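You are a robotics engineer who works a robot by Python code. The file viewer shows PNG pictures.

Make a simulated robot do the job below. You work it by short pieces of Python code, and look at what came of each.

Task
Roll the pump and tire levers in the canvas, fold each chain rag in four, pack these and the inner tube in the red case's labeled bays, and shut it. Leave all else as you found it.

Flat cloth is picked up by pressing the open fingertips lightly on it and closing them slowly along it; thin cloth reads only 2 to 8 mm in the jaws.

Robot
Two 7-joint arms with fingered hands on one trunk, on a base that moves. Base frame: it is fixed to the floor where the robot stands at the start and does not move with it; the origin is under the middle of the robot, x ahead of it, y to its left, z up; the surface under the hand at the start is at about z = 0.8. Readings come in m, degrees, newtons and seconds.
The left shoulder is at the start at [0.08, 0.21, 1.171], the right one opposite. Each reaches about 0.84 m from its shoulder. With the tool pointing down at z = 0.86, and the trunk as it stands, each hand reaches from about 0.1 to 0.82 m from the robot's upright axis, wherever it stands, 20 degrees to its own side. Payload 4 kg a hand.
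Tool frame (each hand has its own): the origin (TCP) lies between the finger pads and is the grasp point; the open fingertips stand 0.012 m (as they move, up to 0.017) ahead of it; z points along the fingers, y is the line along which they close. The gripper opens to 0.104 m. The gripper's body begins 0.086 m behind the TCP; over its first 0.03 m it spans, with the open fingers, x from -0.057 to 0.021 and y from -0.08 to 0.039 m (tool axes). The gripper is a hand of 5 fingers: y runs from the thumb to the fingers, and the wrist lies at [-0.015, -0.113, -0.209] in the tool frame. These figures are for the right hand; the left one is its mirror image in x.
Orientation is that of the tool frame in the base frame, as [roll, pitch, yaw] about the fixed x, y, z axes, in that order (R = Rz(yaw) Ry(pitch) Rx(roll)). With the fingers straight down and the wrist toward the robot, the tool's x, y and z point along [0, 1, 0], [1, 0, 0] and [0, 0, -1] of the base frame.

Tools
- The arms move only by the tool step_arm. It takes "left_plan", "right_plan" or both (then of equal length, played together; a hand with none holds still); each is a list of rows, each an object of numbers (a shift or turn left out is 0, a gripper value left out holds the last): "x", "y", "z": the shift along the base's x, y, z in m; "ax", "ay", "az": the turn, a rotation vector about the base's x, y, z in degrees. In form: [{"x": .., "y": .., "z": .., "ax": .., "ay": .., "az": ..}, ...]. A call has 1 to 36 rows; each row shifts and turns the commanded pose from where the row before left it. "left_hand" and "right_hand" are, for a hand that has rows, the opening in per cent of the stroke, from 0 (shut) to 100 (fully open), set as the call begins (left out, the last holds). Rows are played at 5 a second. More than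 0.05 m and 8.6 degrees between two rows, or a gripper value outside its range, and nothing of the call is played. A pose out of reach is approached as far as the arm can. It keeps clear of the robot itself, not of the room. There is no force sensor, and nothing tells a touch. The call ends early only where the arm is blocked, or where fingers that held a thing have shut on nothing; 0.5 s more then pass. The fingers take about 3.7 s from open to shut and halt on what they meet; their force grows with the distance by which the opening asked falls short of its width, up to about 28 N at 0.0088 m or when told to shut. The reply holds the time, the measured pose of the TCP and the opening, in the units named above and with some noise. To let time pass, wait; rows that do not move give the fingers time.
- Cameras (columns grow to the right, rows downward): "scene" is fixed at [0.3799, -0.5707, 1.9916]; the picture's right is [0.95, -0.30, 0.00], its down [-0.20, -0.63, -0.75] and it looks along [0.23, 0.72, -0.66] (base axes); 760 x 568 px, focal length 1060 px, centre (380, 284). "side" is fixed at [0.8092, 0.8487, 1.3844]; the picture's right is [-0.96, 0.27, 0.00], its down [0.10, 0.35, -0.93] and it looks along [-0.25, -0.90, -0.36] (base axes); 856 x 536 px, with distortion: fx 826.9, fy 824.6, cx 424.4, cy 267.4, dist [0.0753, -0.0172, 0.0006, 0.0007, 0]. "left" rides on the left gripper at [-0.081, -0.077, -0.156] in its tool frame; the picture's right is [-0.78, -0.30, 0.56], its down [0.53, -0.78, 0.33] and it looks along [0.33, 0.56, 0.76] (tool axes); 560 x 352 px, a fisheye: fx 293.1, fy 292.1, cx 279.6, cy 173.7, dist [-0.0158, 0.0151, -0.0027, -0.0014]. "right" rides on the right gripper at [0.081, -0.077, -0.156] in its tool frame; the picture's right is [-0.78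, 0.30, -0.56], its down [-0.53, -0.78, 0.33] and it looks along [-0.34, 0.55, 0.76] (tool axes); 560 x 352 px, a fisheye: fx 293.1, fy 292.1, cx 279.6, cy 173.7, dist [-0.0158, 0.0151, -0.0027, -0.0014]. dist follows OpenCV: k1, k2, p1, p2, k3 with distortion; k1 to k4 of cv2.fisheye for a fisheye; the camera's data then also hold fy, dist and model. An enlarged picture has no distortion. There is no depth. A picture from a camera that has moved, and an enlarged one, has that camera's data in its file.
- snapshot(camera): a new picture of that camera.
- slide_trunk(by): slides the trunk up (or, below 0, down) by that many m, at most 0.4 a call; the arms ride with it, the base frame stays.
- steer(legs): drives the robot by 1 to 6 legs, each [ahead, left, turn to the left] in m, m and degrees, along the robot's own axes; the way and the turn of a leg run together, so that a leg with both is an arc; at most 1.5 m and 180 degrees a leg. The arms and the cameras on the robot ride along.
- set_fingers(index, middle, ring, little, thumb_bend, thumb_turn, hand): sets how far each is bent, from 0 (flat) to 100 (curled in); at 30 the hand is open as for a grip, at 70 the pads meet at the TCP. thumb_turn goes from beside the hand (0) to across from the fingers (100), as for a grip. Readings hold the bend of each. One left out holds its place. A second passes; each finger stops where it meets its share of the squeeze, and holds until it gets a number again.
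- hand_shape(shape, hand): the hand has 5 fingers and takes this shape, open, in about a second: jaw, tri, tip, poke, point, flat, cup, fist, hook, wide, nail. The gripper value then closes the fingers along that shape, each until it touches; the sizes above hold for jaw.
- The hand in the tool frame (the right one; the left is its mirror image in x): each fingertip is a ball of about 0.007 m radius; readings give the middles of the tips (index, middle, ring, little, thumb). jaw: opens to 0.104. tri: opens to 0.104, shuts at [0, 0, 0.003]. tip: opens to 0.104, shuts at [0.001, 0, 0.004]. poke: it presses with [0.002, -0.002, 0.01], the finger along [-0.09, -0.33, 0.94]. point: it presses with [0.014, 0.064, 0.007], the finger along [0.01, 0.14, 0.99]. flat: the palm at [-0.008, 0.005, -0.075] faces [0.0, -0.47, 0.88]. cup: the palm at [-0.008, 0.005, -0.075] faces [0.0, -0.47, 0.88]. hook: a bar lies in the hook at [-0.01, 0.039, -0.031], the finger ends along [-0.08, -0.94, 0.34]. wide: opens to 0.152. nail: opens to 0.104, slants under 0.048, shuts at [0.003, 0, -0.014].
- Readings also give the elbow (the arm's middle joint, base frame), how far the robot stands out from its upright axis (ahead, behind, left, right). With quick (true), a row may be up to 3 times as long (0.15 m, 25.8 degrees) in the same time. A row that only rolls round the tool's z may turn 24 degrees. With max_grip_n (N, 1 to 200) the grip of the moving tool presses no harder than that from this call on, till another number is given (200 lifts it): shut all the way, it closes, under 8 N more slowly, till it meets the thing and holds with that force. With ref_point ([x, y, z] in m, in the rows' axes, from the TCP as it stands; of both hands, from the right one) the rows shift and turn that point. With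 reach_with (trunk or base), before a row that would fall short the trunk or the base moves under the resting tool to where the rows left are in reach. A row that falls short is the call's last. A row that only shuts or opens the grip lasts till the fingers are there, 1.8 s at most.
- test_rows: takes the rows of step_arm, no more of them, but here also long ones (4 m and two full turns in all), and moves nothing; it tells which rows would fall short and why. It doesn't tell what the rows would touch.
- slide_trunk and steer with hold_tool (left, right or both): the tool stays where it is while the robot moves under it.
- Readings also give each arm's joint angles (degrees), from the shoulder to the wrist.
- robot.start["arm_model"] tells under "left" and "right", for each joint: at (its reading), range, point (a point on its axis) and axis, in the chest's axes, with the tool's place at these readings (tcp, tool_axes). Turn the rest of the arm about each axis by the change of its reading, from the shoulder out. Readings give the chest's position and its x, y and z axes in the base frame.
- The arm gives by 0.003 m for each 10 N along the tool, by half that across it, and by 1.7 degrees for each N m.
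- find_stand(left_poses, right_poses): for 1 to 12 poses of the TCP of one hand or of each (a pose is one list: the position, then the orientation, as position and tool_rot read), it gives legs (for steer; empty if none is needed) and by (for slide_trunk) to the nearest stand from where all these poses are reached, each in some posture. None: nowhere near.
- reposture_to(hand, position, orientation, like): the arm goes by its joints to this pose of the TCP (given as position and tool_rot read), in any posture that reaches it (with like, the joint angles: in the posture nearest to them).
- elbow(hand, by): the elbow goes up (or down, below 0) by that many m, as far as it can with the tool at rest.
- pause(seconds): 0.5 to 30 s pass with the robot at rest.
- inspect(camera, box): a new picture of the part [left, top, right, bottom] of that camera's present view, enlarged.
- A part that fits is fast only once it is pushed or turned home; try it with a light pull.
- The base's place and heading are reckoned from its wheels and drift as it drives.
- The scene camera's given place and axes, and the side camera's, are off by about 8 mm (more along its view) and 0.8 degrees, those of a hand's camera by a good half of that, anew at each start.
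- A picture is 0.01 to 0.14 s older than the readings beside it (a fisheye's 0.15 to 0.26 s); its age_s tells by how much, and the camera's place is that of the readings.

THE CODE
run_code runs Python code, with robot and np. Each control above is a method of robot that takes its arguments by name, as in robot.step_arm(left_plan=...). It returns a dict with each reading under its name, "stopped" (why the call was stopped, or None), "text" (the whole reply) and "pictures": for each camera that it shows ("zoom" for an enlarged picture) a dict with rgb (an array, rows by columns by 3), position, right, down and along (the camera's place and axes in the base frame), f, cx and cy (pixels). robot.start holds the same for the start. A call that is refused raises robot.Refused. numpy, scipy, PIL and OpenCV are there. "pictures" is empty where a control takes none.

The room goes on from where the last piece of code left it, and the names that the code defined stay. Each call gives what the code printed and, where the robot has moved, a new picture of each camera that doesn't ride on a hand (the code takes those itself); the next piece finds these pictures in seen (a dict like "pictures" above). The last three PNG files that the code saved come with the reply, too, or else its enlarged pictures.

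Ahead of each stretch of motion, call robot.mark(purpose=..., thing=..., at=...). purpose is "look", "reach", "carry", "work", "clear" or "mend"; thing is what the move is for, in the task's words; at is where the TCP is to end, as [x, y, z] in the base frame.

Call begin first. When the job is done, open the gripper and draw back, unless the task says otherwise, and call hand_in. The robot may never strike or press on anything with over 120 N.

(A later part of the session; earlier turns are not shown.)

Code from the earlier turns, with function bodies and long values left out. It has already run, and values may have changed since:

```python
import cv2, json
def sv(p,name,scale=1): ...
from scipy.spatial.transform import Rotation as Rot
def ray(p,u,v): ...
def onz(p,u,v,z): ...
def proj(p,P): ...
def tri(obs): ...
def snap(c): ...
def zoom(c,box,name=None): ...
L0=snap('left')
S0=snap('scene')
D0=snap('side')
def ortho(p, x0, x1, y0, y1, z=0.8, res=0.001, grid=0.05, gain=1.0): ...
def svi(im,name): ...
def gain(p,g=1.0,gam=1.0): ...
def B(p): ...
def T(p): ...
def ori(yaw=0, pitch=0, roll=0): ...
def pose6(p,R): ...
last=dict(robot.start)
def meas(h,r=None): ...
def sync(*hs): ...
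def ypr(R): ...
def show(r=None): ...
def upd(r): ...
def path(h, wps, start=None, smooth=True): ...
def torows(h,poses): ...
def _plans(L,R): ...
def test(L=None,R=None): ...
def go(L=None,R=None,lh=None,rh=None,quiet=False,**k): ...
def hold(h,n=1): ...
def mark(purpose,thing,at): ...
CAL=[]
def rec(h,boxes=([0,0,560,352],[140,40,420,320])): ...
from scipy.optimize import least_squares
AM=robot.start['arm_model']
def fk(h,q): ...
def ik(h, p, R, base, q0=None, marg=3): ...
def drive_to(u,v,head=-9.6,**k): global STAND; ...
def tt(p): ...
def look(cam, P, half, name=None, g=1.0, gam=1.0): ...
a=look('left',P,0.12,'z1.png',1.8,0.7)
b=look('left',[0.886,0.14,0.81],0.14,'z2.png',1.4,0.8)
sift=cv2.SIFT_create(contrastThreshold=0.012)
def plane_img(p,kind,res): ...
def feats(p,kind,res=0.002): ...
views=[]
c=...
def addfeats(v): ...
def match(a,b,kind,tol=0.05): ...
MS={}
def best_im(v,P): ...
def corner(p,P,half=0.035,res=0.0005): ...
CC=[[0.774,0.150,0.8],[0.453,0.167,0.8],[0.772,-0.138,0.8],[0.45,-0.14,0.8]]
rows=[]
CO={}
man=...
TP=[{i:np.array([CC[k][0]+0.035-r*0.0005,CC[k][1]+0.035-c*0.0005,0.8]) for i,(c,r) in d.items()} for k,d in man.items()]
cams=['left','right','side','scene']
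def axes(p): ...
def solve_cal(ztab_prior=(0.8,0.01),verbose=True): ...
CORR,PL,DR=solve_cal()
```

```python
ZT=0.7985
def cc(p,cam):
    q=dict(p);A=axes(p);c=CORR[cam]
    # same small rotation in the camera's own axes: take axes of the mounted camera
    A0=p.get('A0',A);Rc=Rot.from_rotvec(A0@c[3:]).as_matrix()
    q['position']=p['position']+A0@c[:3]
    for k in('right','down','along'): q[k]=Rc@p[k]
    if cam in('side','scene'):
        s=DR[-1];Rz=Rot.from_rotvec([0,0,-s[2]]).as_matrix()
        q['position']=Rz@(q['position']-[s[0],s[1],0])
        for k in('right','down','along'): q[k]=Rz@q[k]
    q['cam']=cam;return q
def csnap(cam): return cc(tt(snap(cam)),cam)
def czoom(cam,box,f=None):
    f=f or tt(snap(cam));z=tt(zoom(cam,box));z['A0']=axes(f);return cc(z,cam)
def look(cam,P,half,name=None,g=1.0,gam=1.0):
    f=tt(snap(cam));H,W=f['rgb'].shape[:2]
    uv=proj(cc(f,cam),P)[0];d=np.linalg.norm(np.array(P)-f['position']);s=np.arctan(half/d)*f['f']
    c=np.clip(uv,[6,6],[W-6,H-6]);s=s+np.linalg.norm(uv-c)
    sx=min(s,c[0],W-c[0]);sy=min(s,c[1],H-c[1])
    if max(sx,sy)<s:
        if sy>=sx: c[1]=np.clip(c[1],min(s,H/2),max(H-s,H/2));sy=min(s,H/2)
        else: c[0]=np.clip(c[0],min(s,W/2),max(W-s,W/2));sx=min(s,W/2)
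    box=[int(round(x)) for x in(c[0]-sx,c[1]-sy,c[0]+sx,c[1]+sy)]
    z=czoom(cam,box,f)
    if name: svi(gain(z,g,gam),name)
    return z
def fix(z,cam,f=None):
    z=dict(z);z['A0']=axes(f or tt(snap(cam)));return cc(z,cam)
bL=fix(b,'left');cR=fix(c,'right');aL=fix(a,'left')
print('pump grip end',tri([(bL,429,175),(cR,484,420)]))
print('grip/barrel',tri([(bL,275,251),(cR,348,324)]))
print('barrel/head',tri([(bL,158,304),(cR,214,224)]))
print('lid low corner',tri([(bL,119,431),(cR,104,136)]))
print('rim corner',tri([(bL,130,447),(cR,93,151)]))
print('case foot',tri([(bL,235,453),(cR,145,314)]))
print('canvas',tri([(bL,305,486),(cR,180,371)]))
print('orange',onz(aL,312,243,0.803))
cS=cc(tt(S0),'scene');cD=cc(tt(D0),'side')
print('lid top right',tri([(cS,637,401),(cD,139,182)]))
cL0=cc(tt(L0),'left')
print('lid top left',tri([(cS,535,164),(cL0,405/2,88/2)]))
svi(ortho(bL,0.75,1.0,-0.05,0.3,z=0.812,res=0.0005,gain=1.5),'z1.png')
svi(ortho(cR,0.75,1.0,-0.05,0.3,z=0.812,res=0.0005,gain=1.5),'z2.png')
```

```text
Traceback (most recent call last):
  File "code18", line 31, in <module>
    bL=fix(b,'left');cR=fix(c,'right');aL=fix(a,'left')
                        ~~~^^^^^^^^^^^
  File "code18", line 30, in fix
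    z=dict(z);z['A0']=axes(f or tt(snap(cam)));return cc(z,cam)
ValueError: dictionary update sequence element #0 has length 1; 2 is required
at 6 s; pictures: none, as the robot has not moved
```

```python
bL=fix(b,'left');aL=fix(a,'left')
cR=look('right',[0.886,0.14,0.81],0.14,'z3.png',1.4,0.8)
print('orange',onz(aL,312,243,0.803))
cS=cc(tt(S0),'scene');cD=cc(tt(D0),'side')
print('lid top right',tri([(cS,637,401),(cD,139,182)]))
cL0=cc(tt(L0),'left')
print('lid top left',tri([(cS,535,164),(cL0,405/2,88/2)]))
svi(ortho(bL,0.75,1.0,-0.05,0.3,z=0.812,res=0.0005,gain=1.5),'z1.png')
svi(ortho(cR,0.75,1.0,-0.05,0.3,z=0.812,res=0.0005,gain=1.5),'z2.png')
```

```text
orange [0.9329 0.4317 0.803 ]
lid top right (array([0.8541, 0.183 , 1.1737]), array([0.0002, 0.0002]))
lid top left (array([0.8602, 0.6215, 1.1656]), array([0., 0.]))
at 6 s; pictures: z3.png, z1.png, z2.png
```

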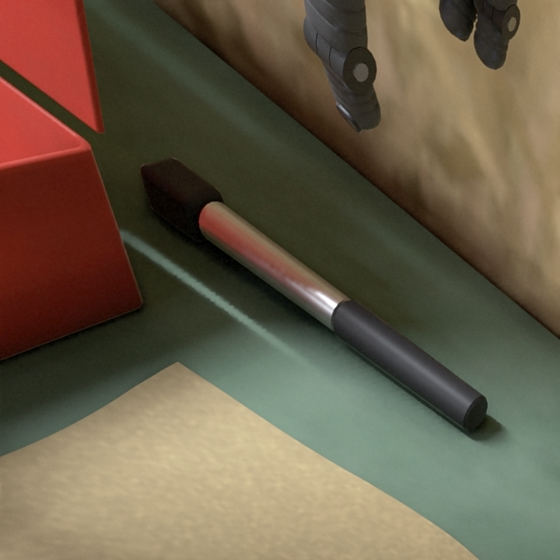

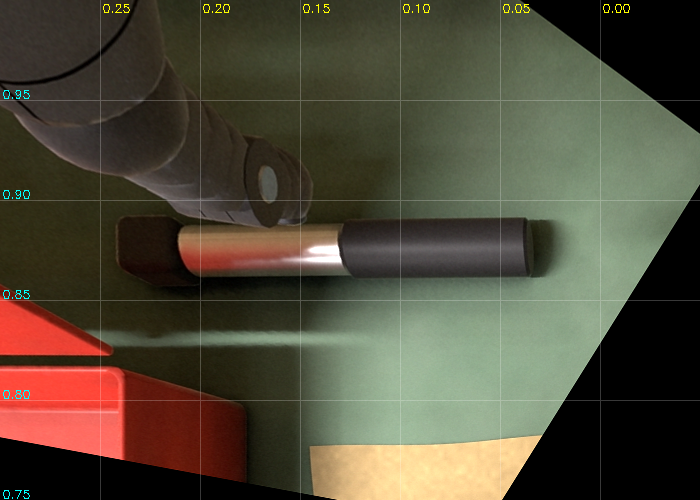

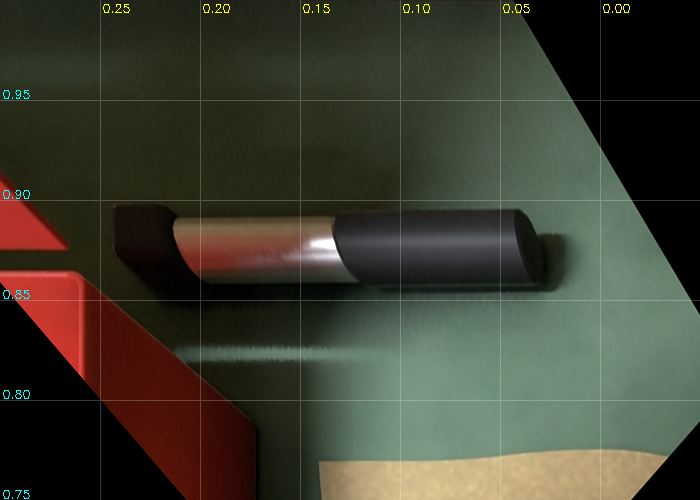

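```python
print(last['left_fingertips'],last['left_bend'])
Lp=path('left',[([0.8755,0.095,0.88],ori(0,1),5)])
test(Lp+path('left',[([0.8755,0.10,0.815],ori(0,1),4)],start=Lp[-1]))
mark('reach','pump',[0.8755,0.10,0.815])
go(Lp,lh=55)
print(last['left_fingertips'])
a=look('left',[0.9,0.47,0.8],0.2,'z1.png',1.8,0.7)
b=look('left',[0.8755,0.11,0.83],0.1,'z2.png',1.4,0.8)
c_=look('right',[0.8755,0.11,0.85],0.14,'z3.png',1.4,0.8)
```

```text
[[-0.0056, 0.0407, 0.0043], [0.0101, 0.0413, 0.0039], [0.0276, 0.0409, -0.0003], [0.0418, 0.0426, -0.0137], [0.0002, -0.0423, 0.0032]] [44.0, 44.0, 44.0, 44.0, 44.0, 99.0]
left_plan 9 max step 0.025 max turn 2.2
every row is in reach
left fingertips at the last pose, as now bent (base frame): [[0.918, -0.061, 0.813], [0.921, -0.044, 0.813], [0.924, -0.029, 0.817], [0.928, -0.014, 0.83], [0.837, -0.041, 0.812]]
t 7.4 stopped None base [0.1326, -0.0433, -10.1] chest z 1.1705
  left [0.8749 0.0946 0.8805] [-0.1  1.1  0.1] err [-0.6 -0.4  0.5] gap 0.0573 jaw q [12.8, 76.4, -78.3, 41.8, 51.1, -54.7, 35.6] elb [0.5  0.27 1.1 ]
  right [ 0.5701 -0.252   1.0605] [0.  0.1 0.1] err [ 0.1 -2.   0.5] gap 0.1038 jaw q [61.7, 82.4, -58.5, 121.3, 68.5, -98.3, 48.7] elb [ 0.34 -0.5   1.12]
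[[-0.0054, 0.0362, 0.0036], [0.0107, 0.0349, 0.0041], [0.027, 0.0371, 0.0005], [0.0433, 0.0386, -0.0123], [0.0002, -0.0368, 0.0031]]
at 7 s; pictures: scene, side, z1.png, z2.png, z3.png
```

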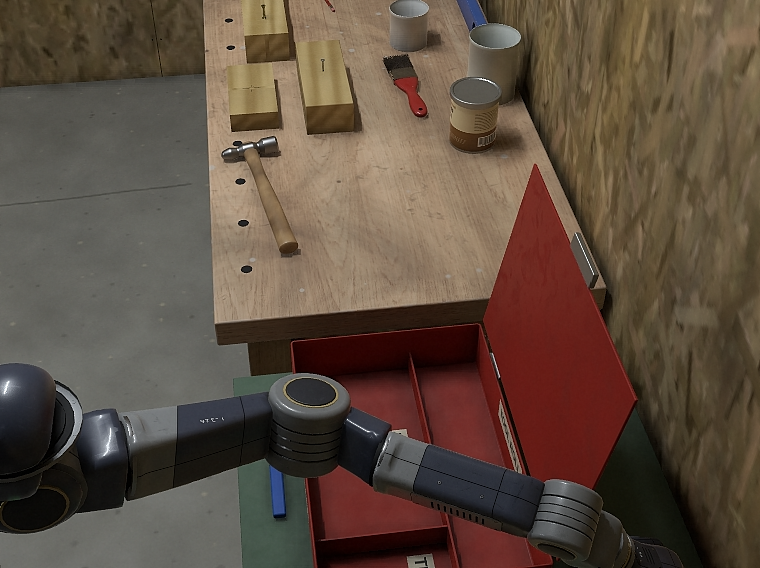

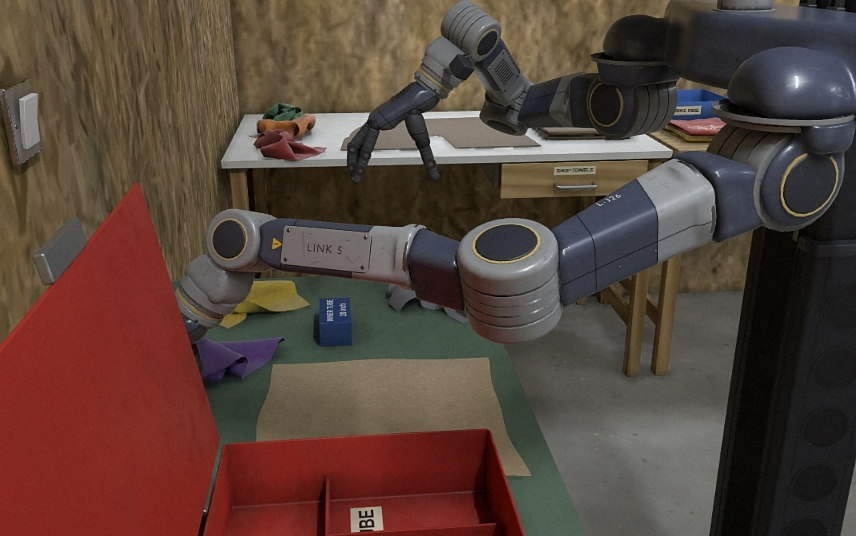

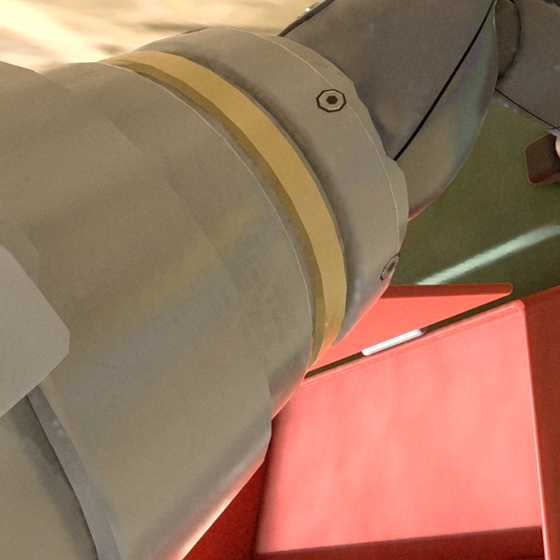

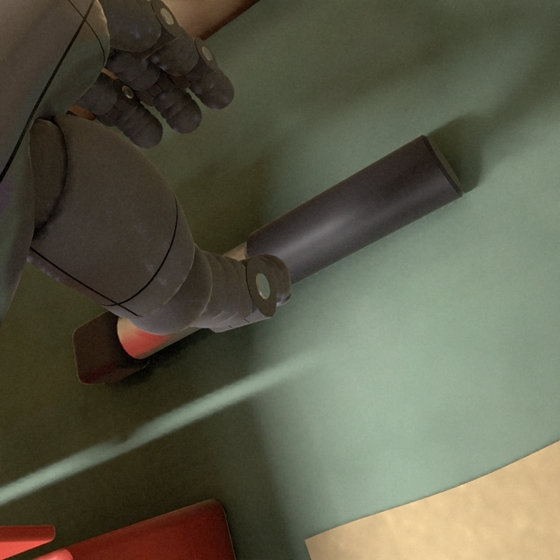

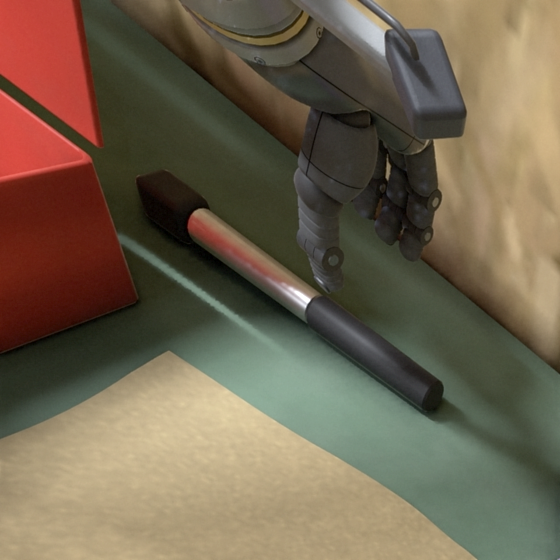

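```python
go(path('left',[([0.876,0.105,0.8125],ori(0,1),4)]),quiet=True)
go(hold('left',1),lh=0,max_grip_n=18)
print(last['left_fingertips'])
mark('carry','pump',[0.552,-0.021,0.816])
go(path('left',[([0.865,0.09,0.86],ori(0,1),3),([0.76,0.02,0.90],ori(0,0),5)]))
b=look('left',[0.76,0.05,0.9],0.13,'z2.png',1.4,0.8)
c_=look('right',[0.76,0.05,0.9],0.14,'z3.png',1.4,0.8)
```

```text
t 11.6 stopped None base [0.1326, -0.0433, -10.1] chest z 1.1716
  left [0.8749 0.1041 0.813 ] [-0.1  1.1  0.1] err [-1.1 -0.9  0.5] gap 0.0189 jaw q [11.2, 70.6, -80.1, 35.3, 49.7, -46.1, 34.7] elb [0.49 0.26 1.07]
  right [ 0.57   -0.2518  1.0605] [0.  0.1 0.1] err [-0.  -1.8  0.5] gap 0.1038 jaw q [61.7, 82.3, -58.7, 121.4, 68.3, -98.2, 48.7] elb [ 0.34 -0.5   1.12]
[[-0.0056, 0.0167, 0.0038], [0.0111, 0.0145, 0.0045], [0.0283, 0.0128, -0.0001], [0.0426, 0.0124, -0.012], [-0.0017, -0.0191, 0.0032]]
t 13.8 stopped None base [0.1326, -0.0433, -10.1] chest z 1.1712
  left [0.7587 0.0189 0.9009] [-0.1  0.1  0.2] err [-1.3 -1.1  0.9] gap 0.017 jaw q [17.8, 75.6, -83.5, 74.6, 42.4, -72.2, 60.5] elb [0.49 0.29 1.09]
  right [ 0.5705 -0.2518  1.0603] [0.  0.1 0.1] err [ 0.5 -1.8  0.3] gap 0.1038 jaw q [61.7, 82.3, -58.7, 121.3, 68.4, -98.2, 48.7] elb [ 0.34 -0.5   1.12]
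at 14 s; pictures: scene, side, z2.png, z3.png
```

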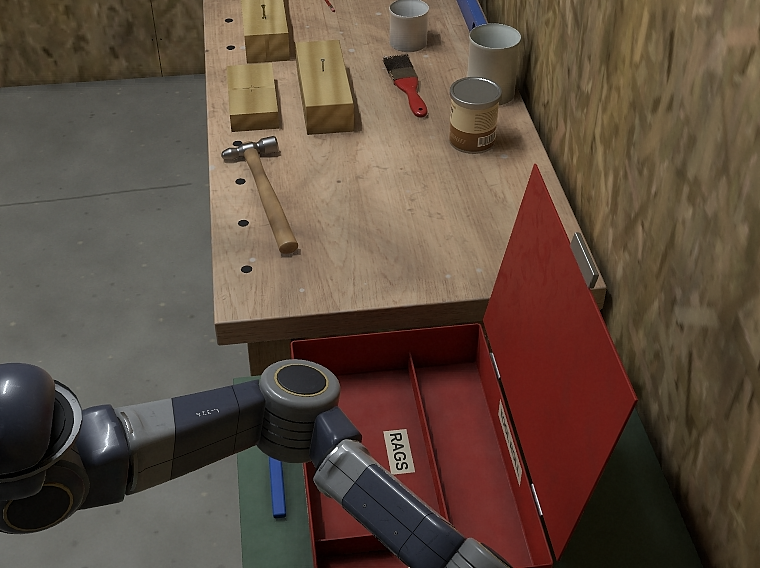

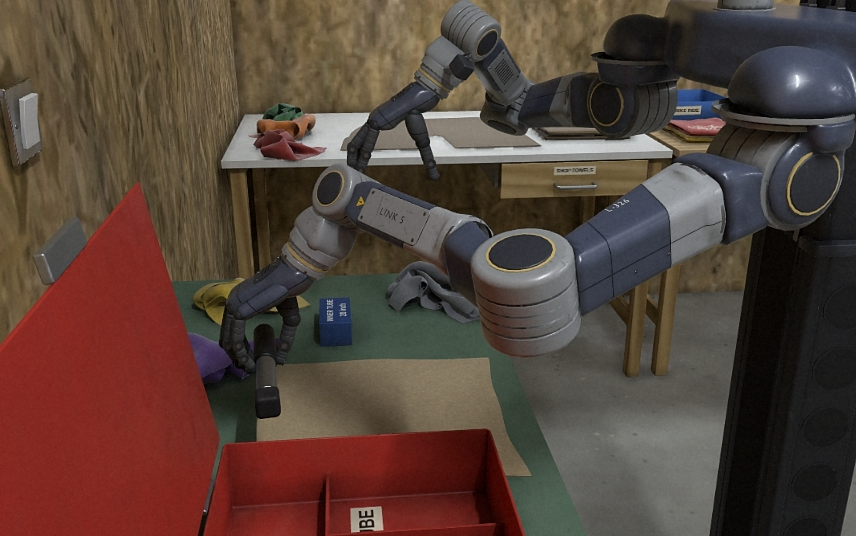

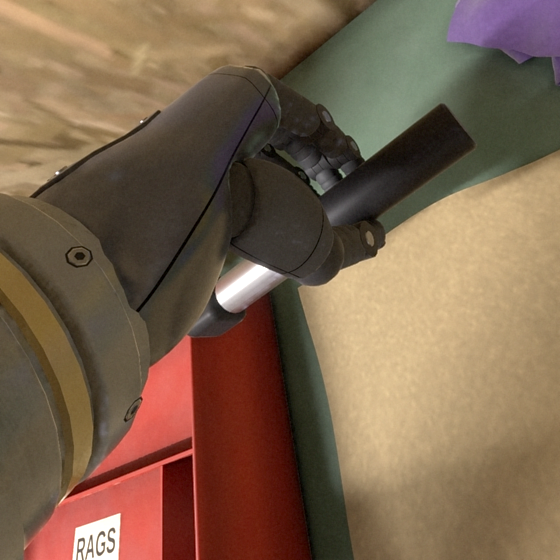

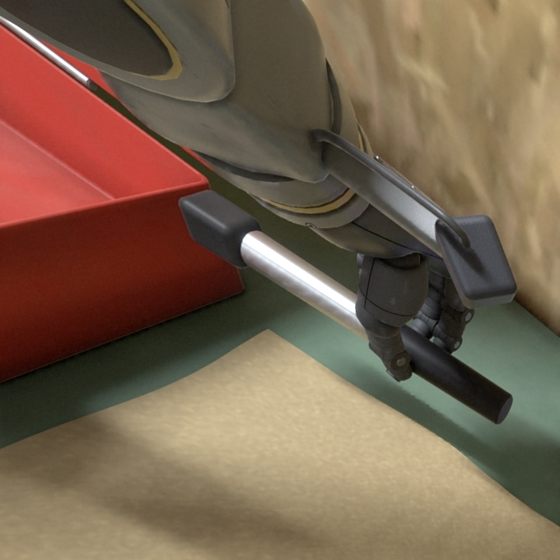

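```python
d_=look('side',[0.76,0.06,0.9],0.1,'z1.png',1.4,0.8)
print('end',tri([(b,458,124),(c_,505,408)]))
print('barrel/head',tri([(b,224,297),(c_,251,247)]))
print(last['left_fingertips'])
```

```text
end (array([ 0.7706, -0.0489,  0.9037]), array([0.0014, 0.0014]))
barrel/head (array([0.7535, 0.1161, 0.9051]), array([0.0006, 0.0006]))
[[-0.0057, 0.0156, 0.0034], [0.0111, 0.0145, 0.0045], [0.0281, 0.0132, -0.0002], [0.0426, 0.0124, -0.012], [-0.0004, -0.0186, 0.0028]]
at 14 s; pictures: z1.png
```

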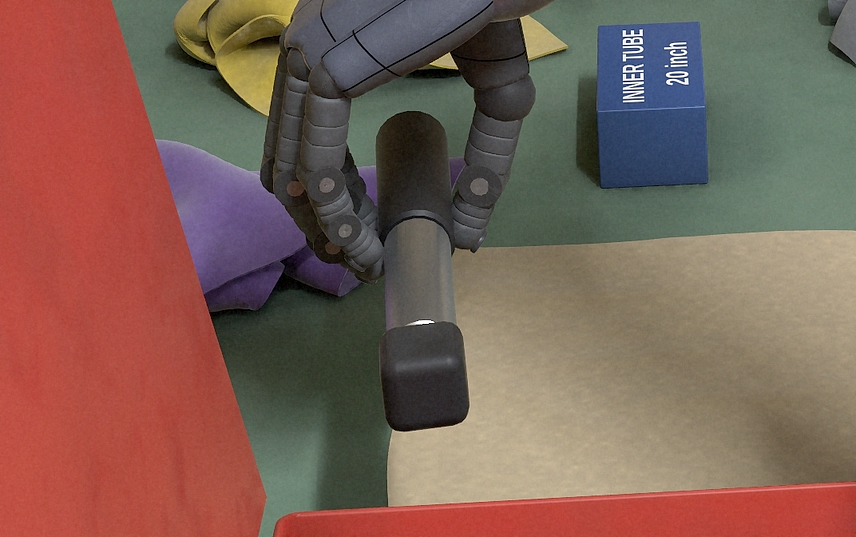

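```python
Lp=path('left',[([0.60,-0.018,0.865],ori(-5.9,0),6),([0.549,-0.021,0.830],None,3),([0.549,-0.021,0.8145],None,3)])
test(Lp)
mark('carry','pump',[0.549,-0.021,0.8145])
go(Lp,quiet=True)
mark('clear','pump',[0.549,-0.021,0.9])
go(hold('left',1),lh=42,quiet=True)
go(path('left',[([0.549,-0.015,0.86],None,3),([0.55,0.05,0.96],ori(0,0),4)]))
b=look('left',[0.55,0.0,0.8],0.2,'z2.png',1.2,0.9)
c_=look('right',[0.6,0.0,0.8],0.2,'z3.png',1.2,0.9)
svi(ortho(b,0.42,0.82,-0.2,0.25,z=0.814,res=0.0007,gain=1.2),'z1.png')
```

```text
left_plan 12 max step 0.0335 max turn 1.0
every row is in reach
left fingertips at the last pose, as now bent (base frame): [[0.55, -0.123, 0.811], [0.554, -0.107, 0.811], [0.557, -0.09, 0.815], [0.561, -0.075, 0.827], [0.518, -0.108, 0.812]]
t 20.0 stopped None base [0.1326, -0.0433, -10.1] chest z 1.1712
  left [0.5482 0.0485 0.9614] [-0.1  0.2  0.2] err [-1.8 -1.5  1.4] gap 0.0428 jaw q [30.7, 73.8, -81.2, 124.1, 42.5, -103.7, 80.9] elb [0.46 0.35 1.08]
  right [ 0.5701 -0.2519  1.0602] [0.  0.1 0.1] err [ 0.1 -1.9  0.2] gap 0.1038 jaw q [61.6, 82.2, -58.8, 121.2, 68.3, -98.1, 48.7] elb [ 0.34 -0.5   1.12]
at 20 s; pictures: scene, side, z2.png, z3.png, z1.png
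```

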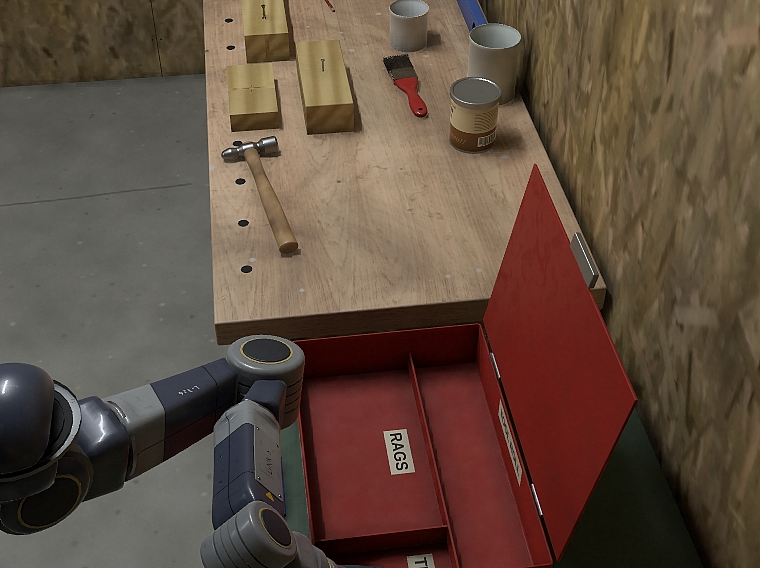

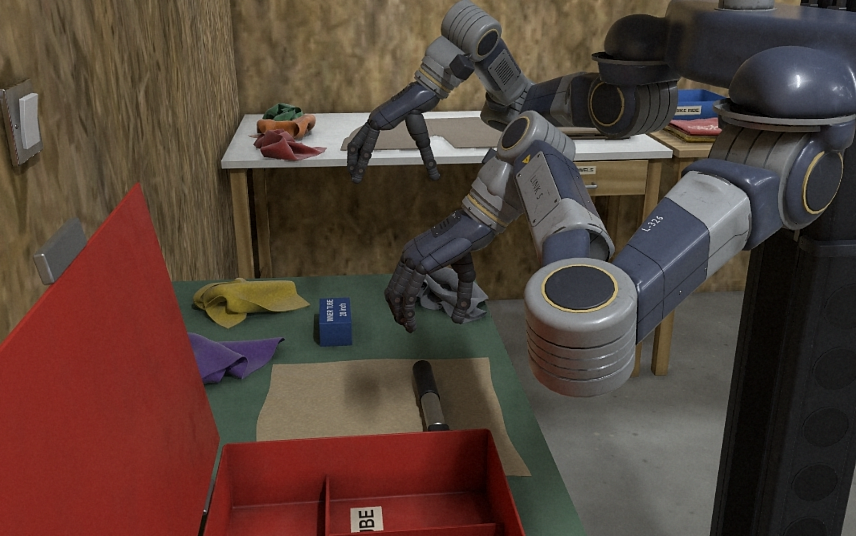

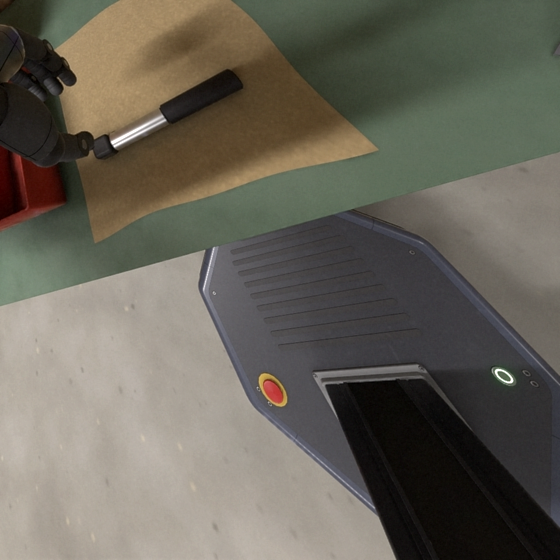

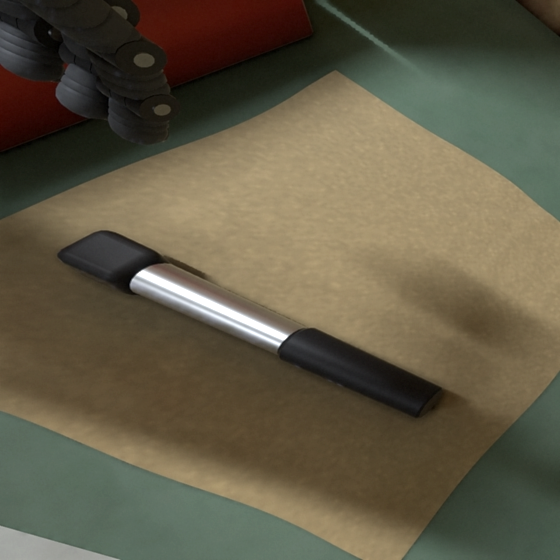

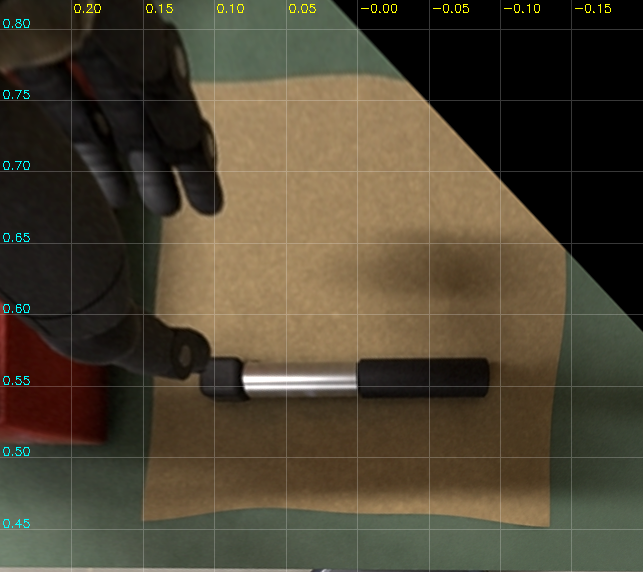

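```python
s1=look('scene',[0.48,0.43,0.81],0.09,'z1.png',1.5,0.8)
s2=look('scene',[0.87,0.40,1.17],0.07,'z2.png',1.3,0.8)
s3=look('side',[0.87,0.40,1.17],0.07,'z3.png',1.3,0.8)
for p,R in [([0.45,0.42,0.93],ori(0,10)),([0.471,0.43,0.80],ori(0,20)),([0.45,0.43,0.797],ori(0,0))]:
    print(ik('left',p,R,(0.138,-0.021,1.171)))
Lp=path('left',[([0.47,0.33,0.95],ori(0,8),8),([0.45,0.42,0.88],ori(0,15),4)])
test(Lp+path('left',[([0.471,0.43,0.80],ori(0,20),3),([0.45,0.43,0.797],ori(0,0),4)],start=Lp[-1]));
```

```text
(array([ 104.,  121., -140.,  116.,   65.,   16.,   33.]), np.float64(26.9), np.float64(2.2), array([0.14, 0.43, 1.34]))
(array([ 104.,   94., -144.,  104.,  -88.,  -16.,  169.]), np.float64(11.7), np.float64(4.5), array([0.13, 0.47, 1.21]))
(array([ 101.,  101., -142.,  107.,   26.,   -2.,   62.]), np.float64(0.0), np.float64(0.0), array([0.15, 0.47, 1.24]))
left_plan 19 max step 0.0442 max turn 5.0
every row is in reach
left fingertips at the last pose, as now bent (base frame): [[0.541, 0.337, 0.794], [0.544, 0.354, 0.794], [0.547, 0.371, 0.798], [0.552, 0.385, 0.81], [0.484, 0.353, 0.795]]
at 20 s; pictures: scene, side, z1.png, z2.png, z3.png
```

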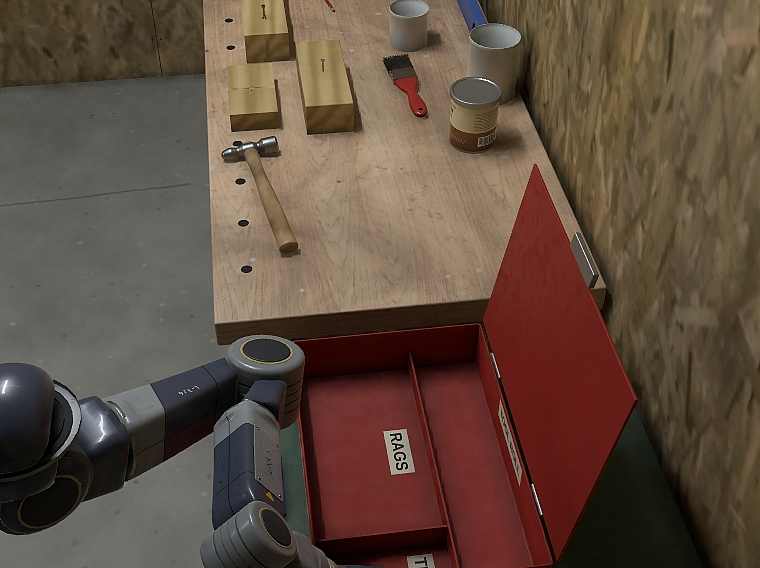

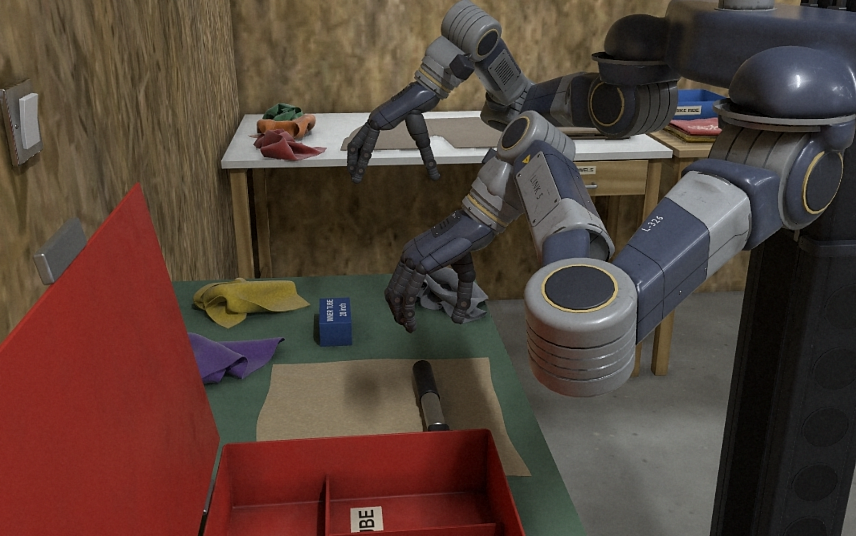

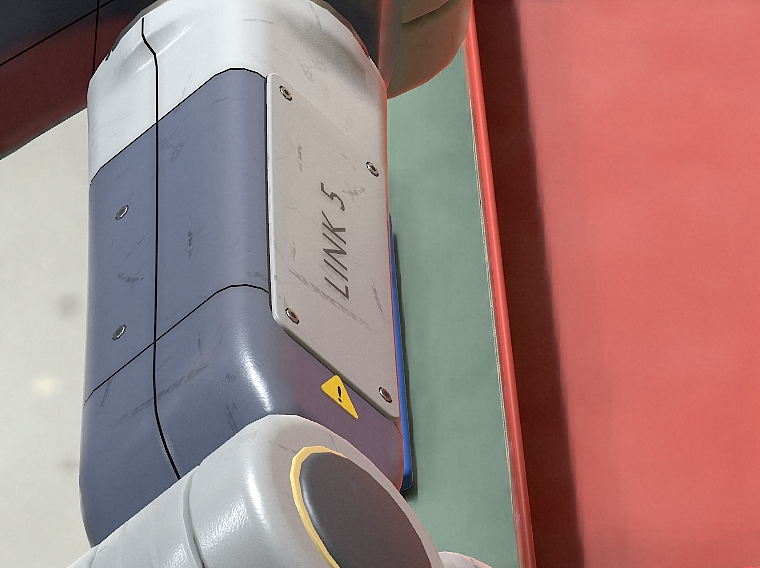

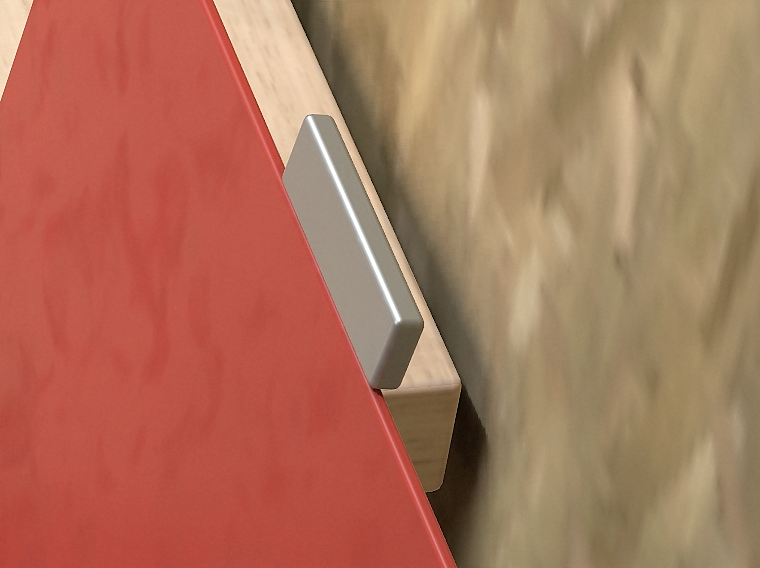

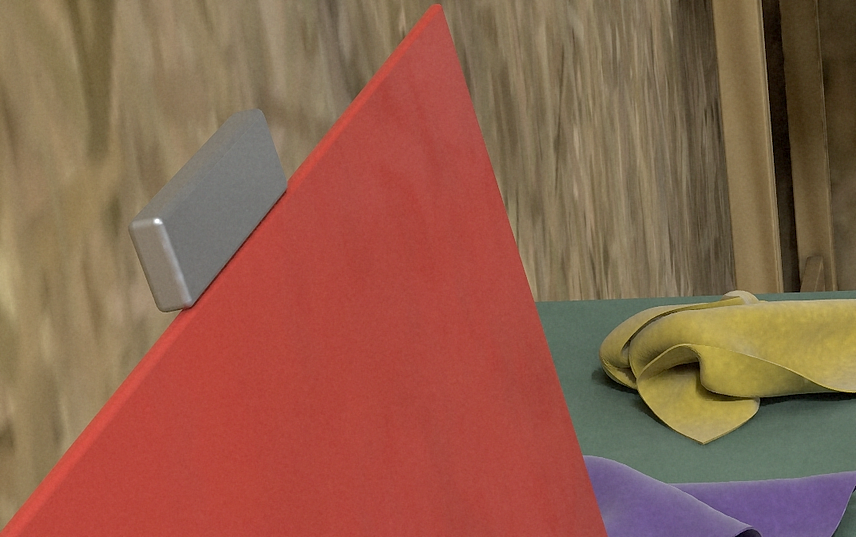

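```python
mark('reach','blue tire lever',[0.471,0.43,0.81])
go(path('left',[([0.47,0.31,0.95],ori(0,6),8),([0.445,0.42,0.885],ori(0,10),5)]),lh=35)
b=look('left',[0.48,0.43,0.8],0.1,'z1.png',1.3,0.8)
svi(ortho(b,0.40,0.56,0.3,0.56,z=0.805,res=0.0004,grid=0.02,gain=1.3),'z2.png')
s1=look('scene',[0.48,0.43,0.81],0.09,'z3.png',1.5,0.8)
print(last['left_fingertips'])
```

```text
t 24.7 stopped None base [0.1326, -0.0433, -10.1] chest z 1.1717
  left [0.4433 0.4186 0.8856] [0.1 9.8 0.2] err [-1.7 -1.4  0.6] gap 0.0363 jaw q [96.9, 10.6, -25.6, 118.2, 49.2, -101.2, -48.4] elb [0.21 0.22 0.87]
  right [ 0.5698 -0.2513  1.0602] [0.  0.1 0.1] err [-0.2 -1.3  0.2] gap 0.1038 jaw q [61.6, 82.1, -59.0, 121.1, 68.1, -98.0, 48.6] elb [ 0.34 -0.5   1.12]
[[-0.0062, 0.0246, 0.0043], [0.011, 0.0247, 0.0043], [0.0267, 0.0264, -0.0002], [0.043, 0.0278, -0.0116], [0.0001, -0.0255, 0.0028]]
at 25 s; pictures: scene, side, z1.png, z2.png, z3.png
```

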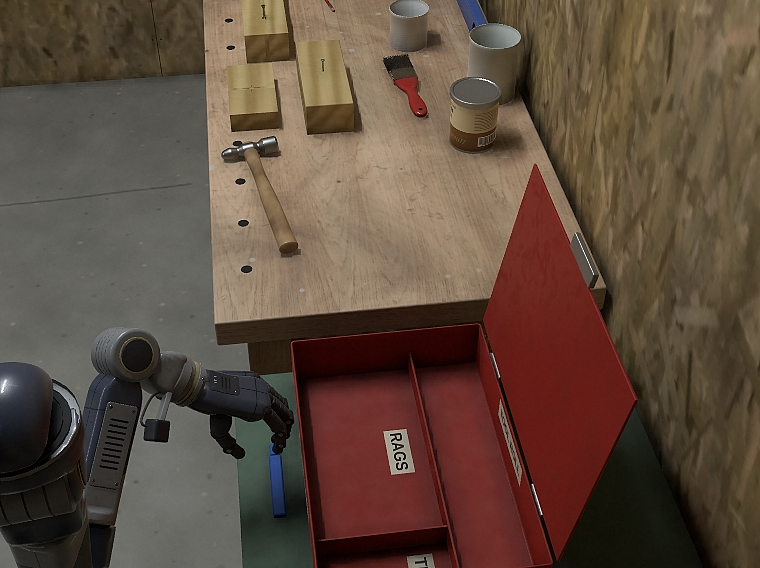

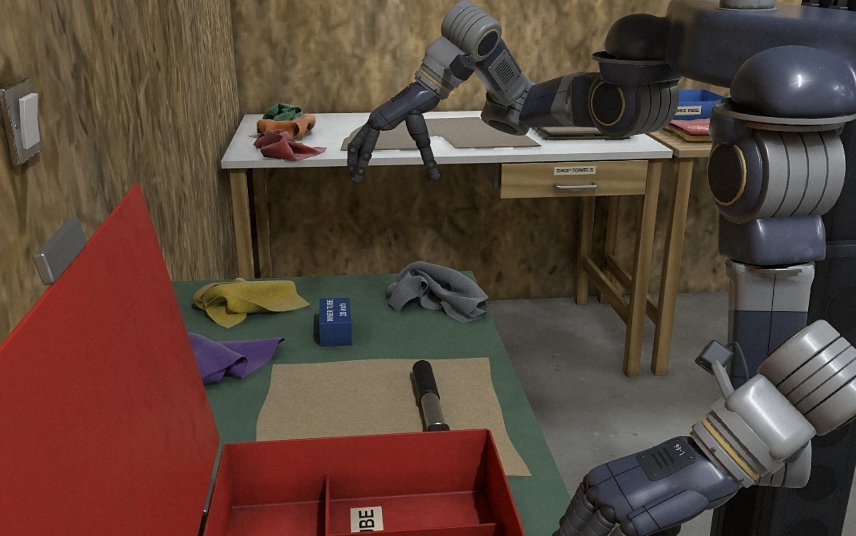

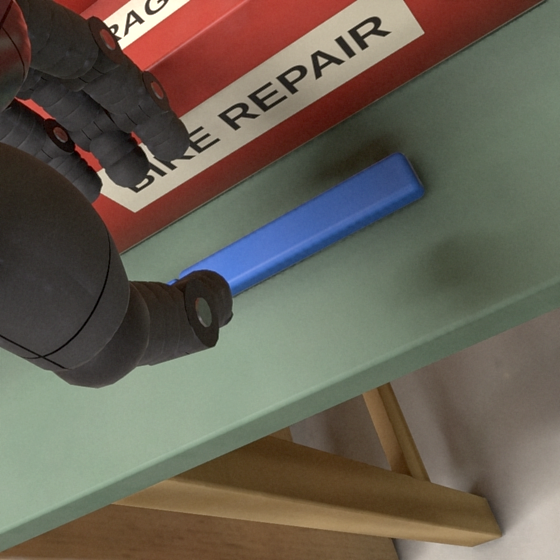

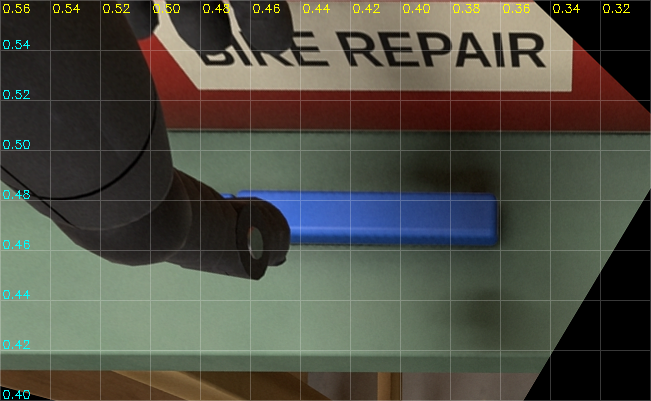

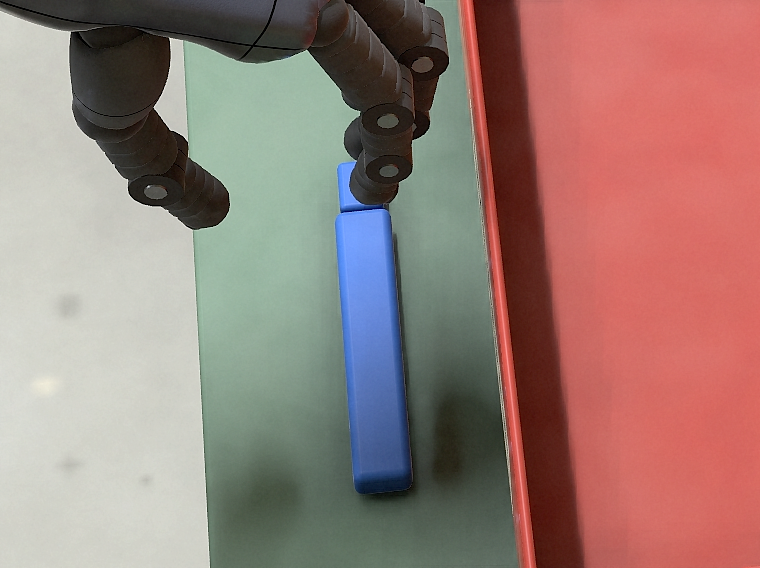

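```python
pL,RL=meas('left')
for n,a1,a2 in[('PIP',(388,121),(108,40)),('DIP',(388,170),(155,89)),('thumbIP',(154,192),(204,312))]:
    X,e=tri([(s1,*a1),(b,*a2)]);print(n,X,e,RL.T@(X-pL))
for px,v in[((447,55),0.431),((429,120),0.431),((413,121),0.412),((398,192),0.412),((445,20),0.44)]:
    d=ray(s1,*px);o=s1['position'];X=o+d*(v-o[1])/d[1];print(px,X.round(4),(RL.T@(X-pL)).round(4))
print('lever top near right',tri([(s1,358,479),(b,413,178)]),'bottom',tri([(s1,356,492),(b,424,196)]))
d=ray(s1,505,400);o=s1['position'];print('wall outer top',o+d*(0.885-o[2])/d[2])
zz=look('left',[0.472,0.37,0.803],0.025,'z1.png',1.3,0.8)
```

```text
PIP [0.4865 0.4031 0.9204] [0.0003 0.0003] [-0.0154  0.0485 -0.027 ]
DIP [0.4854 0.4053 0.8959] [0.0005 0.0005] [-0.0133  0.0432 -0.003 ]
thumbIP [0.4158 0.4111 0.8898] [0.0002 0.0002] [-0.0074 -0.0264 -0.0088]
(447, 55) [0.506  0.431  0.9143] [ 0.0124  0.0667 -0.0176]
(429, 120) [0.4992 0.431  0.8854] [0.0123 0.0551 0.0097]
(413, 121) [0.494  0.412  0.9082] [-0.0066  0.0538 -0.0137]
(398, 192) [0.4879 0.412  0.8763] [-0.0067  0.0423  0.0168]
(445, 20) [0.5064 0.44   0.9199] [ 0.0214  0.068  -0.0229]
lever top near right (array([0.4687, 0.3618, 0.8056]), array([0.001, 0.001])) bottom (array([0.467 , 0.3634, 0.7956]), array([0.0001, 0.0001]))
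wall outer top [0.5122 0.3245 0.885 ]
at 25 s; pictures: z1.png
```

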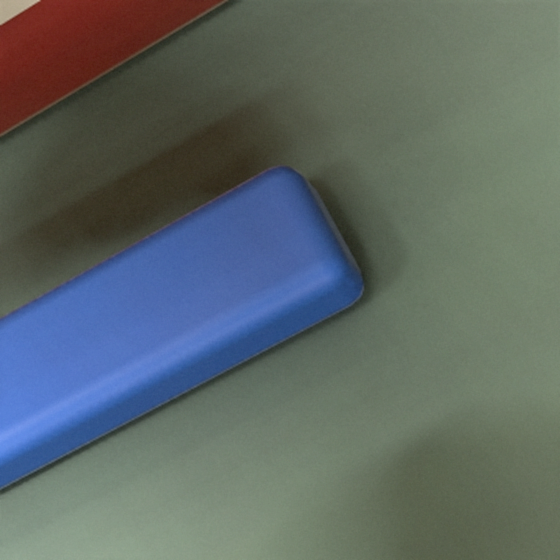

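```python
def tips(h):
    p,R=meas(h);return np.array(last[h+'_fingertips'])@R.T+p
def overlay(z,hs=('left','right'),g=1.5,gam=0.75,extra=None):
    im=gain(z,g,gam).copy()
    for h in hs:
        for t in tips(h):
            d=(t-z['position'])@z['along']
            if d<0.02: continue
            uv=proj(z,t)[0];cv2.circle(im,(int(uv[0]*4),int(uv[1]*4)),int(0.007*z['f']/d*4),(255,255,0),1,cv2.LINE_AA,2)
    for t in (extra if extra is not None else []):
        uv=proj(z,t)[0];cv2.drawMarker(im,(int(uv[0]),int(uv[1])),(255,0,0),cv2.MARKER_CROSS,10,1)
    return im
za=look('left',meas('left')[0],0.05);zb=look('scene',meas('left')[0]+[0,0,0.02],0.06);zc=look('right',meas('right')[0],0.08)
svi(overlay(za),'z1.png');svi(overlay(zb),'z2.png');svi(overlay(zc),'z3.png')
```

```text
at 25 s; pictures: z1.png, z2.png, z3.png
```

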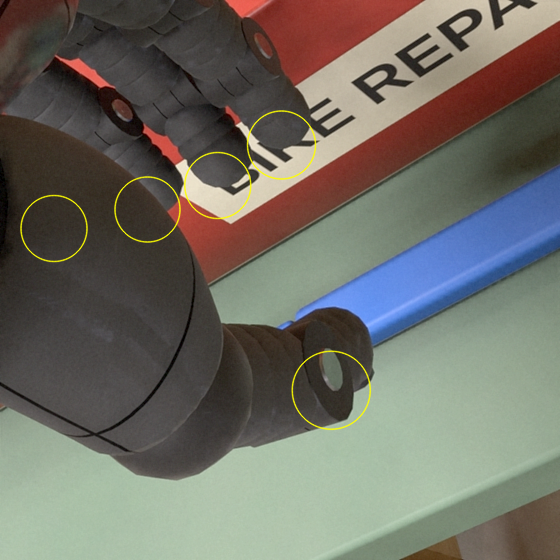

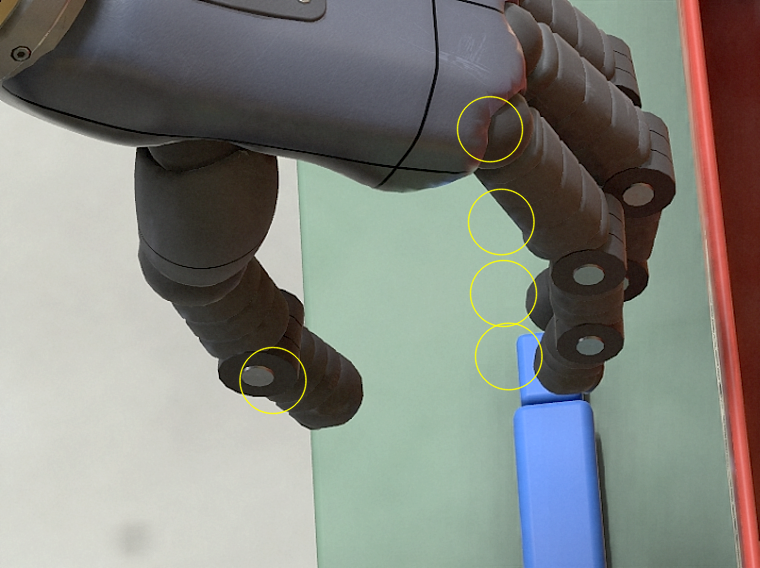

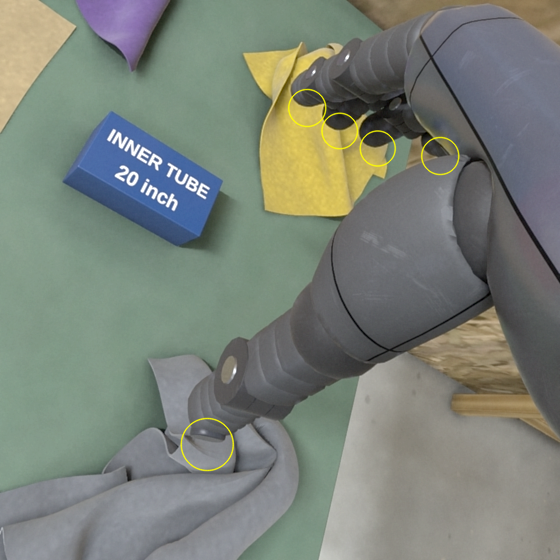

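```python
def joints(h,r=None):
    r=r or last;q=r[h+'_joint angles'];m=AM[h];R=np.eye(3);t=np.zeros(3);out=[]
    C=np.array(r['chest axes']).T;o=np.array(r['chest position'])
    for i in range(7):
        a=np.array(m['axis'][i]);a=a/np.linalg.norm(a);c=np.array(m['point'][i])
        out.append((T(C@(R@c+t)+o),T(C@R@a)))
        Ri=Rot.from_rotvec(a*np.radians(q[i]-m['at'][i])).as_matrix();t=R@(c-Ri@c)+t;R=R@Ri
    return out,T(C@(R@np.array(m['tcp'])+t)+o)
def ovax(z,h,js,g=1.3):
    im=overlay(z,g=g);J,tcp=joints(h)
    for j in js:
        c,a=J[j];uv=proj(z,[c-a*0.07,c+a*0.07,c]);cv2.line(im,tuple(uv[0].astype(int)),tuple(uv[1].astype(int)),(0,255,0),1,cv2.LINE_AA);cv2.circle(im,tuple(uv[2].astype(int)),3,(0,255,0),-1)
    return im
for h in('left','right'): print(joints(h)[1]-meas(h)[0])
J,_=joints('left');za=look('scene',(J[5][0]+meas('left')[0])/2,0.15);svi(ovax(za,'left',[5,6,4]),'z1.png')
J,_=joints('right');zb=look('side',(J[5][0]+meas('right')[0])/2,0.2);svi(ovax(zb,'right',[3,5,6,4]),'z2.png')
```

```text
[-0.0022 -0.0009  0.0014]
[-0.0029 -0.001   0.0011]
at 25 s; pictures: z1.png, z2.png
```

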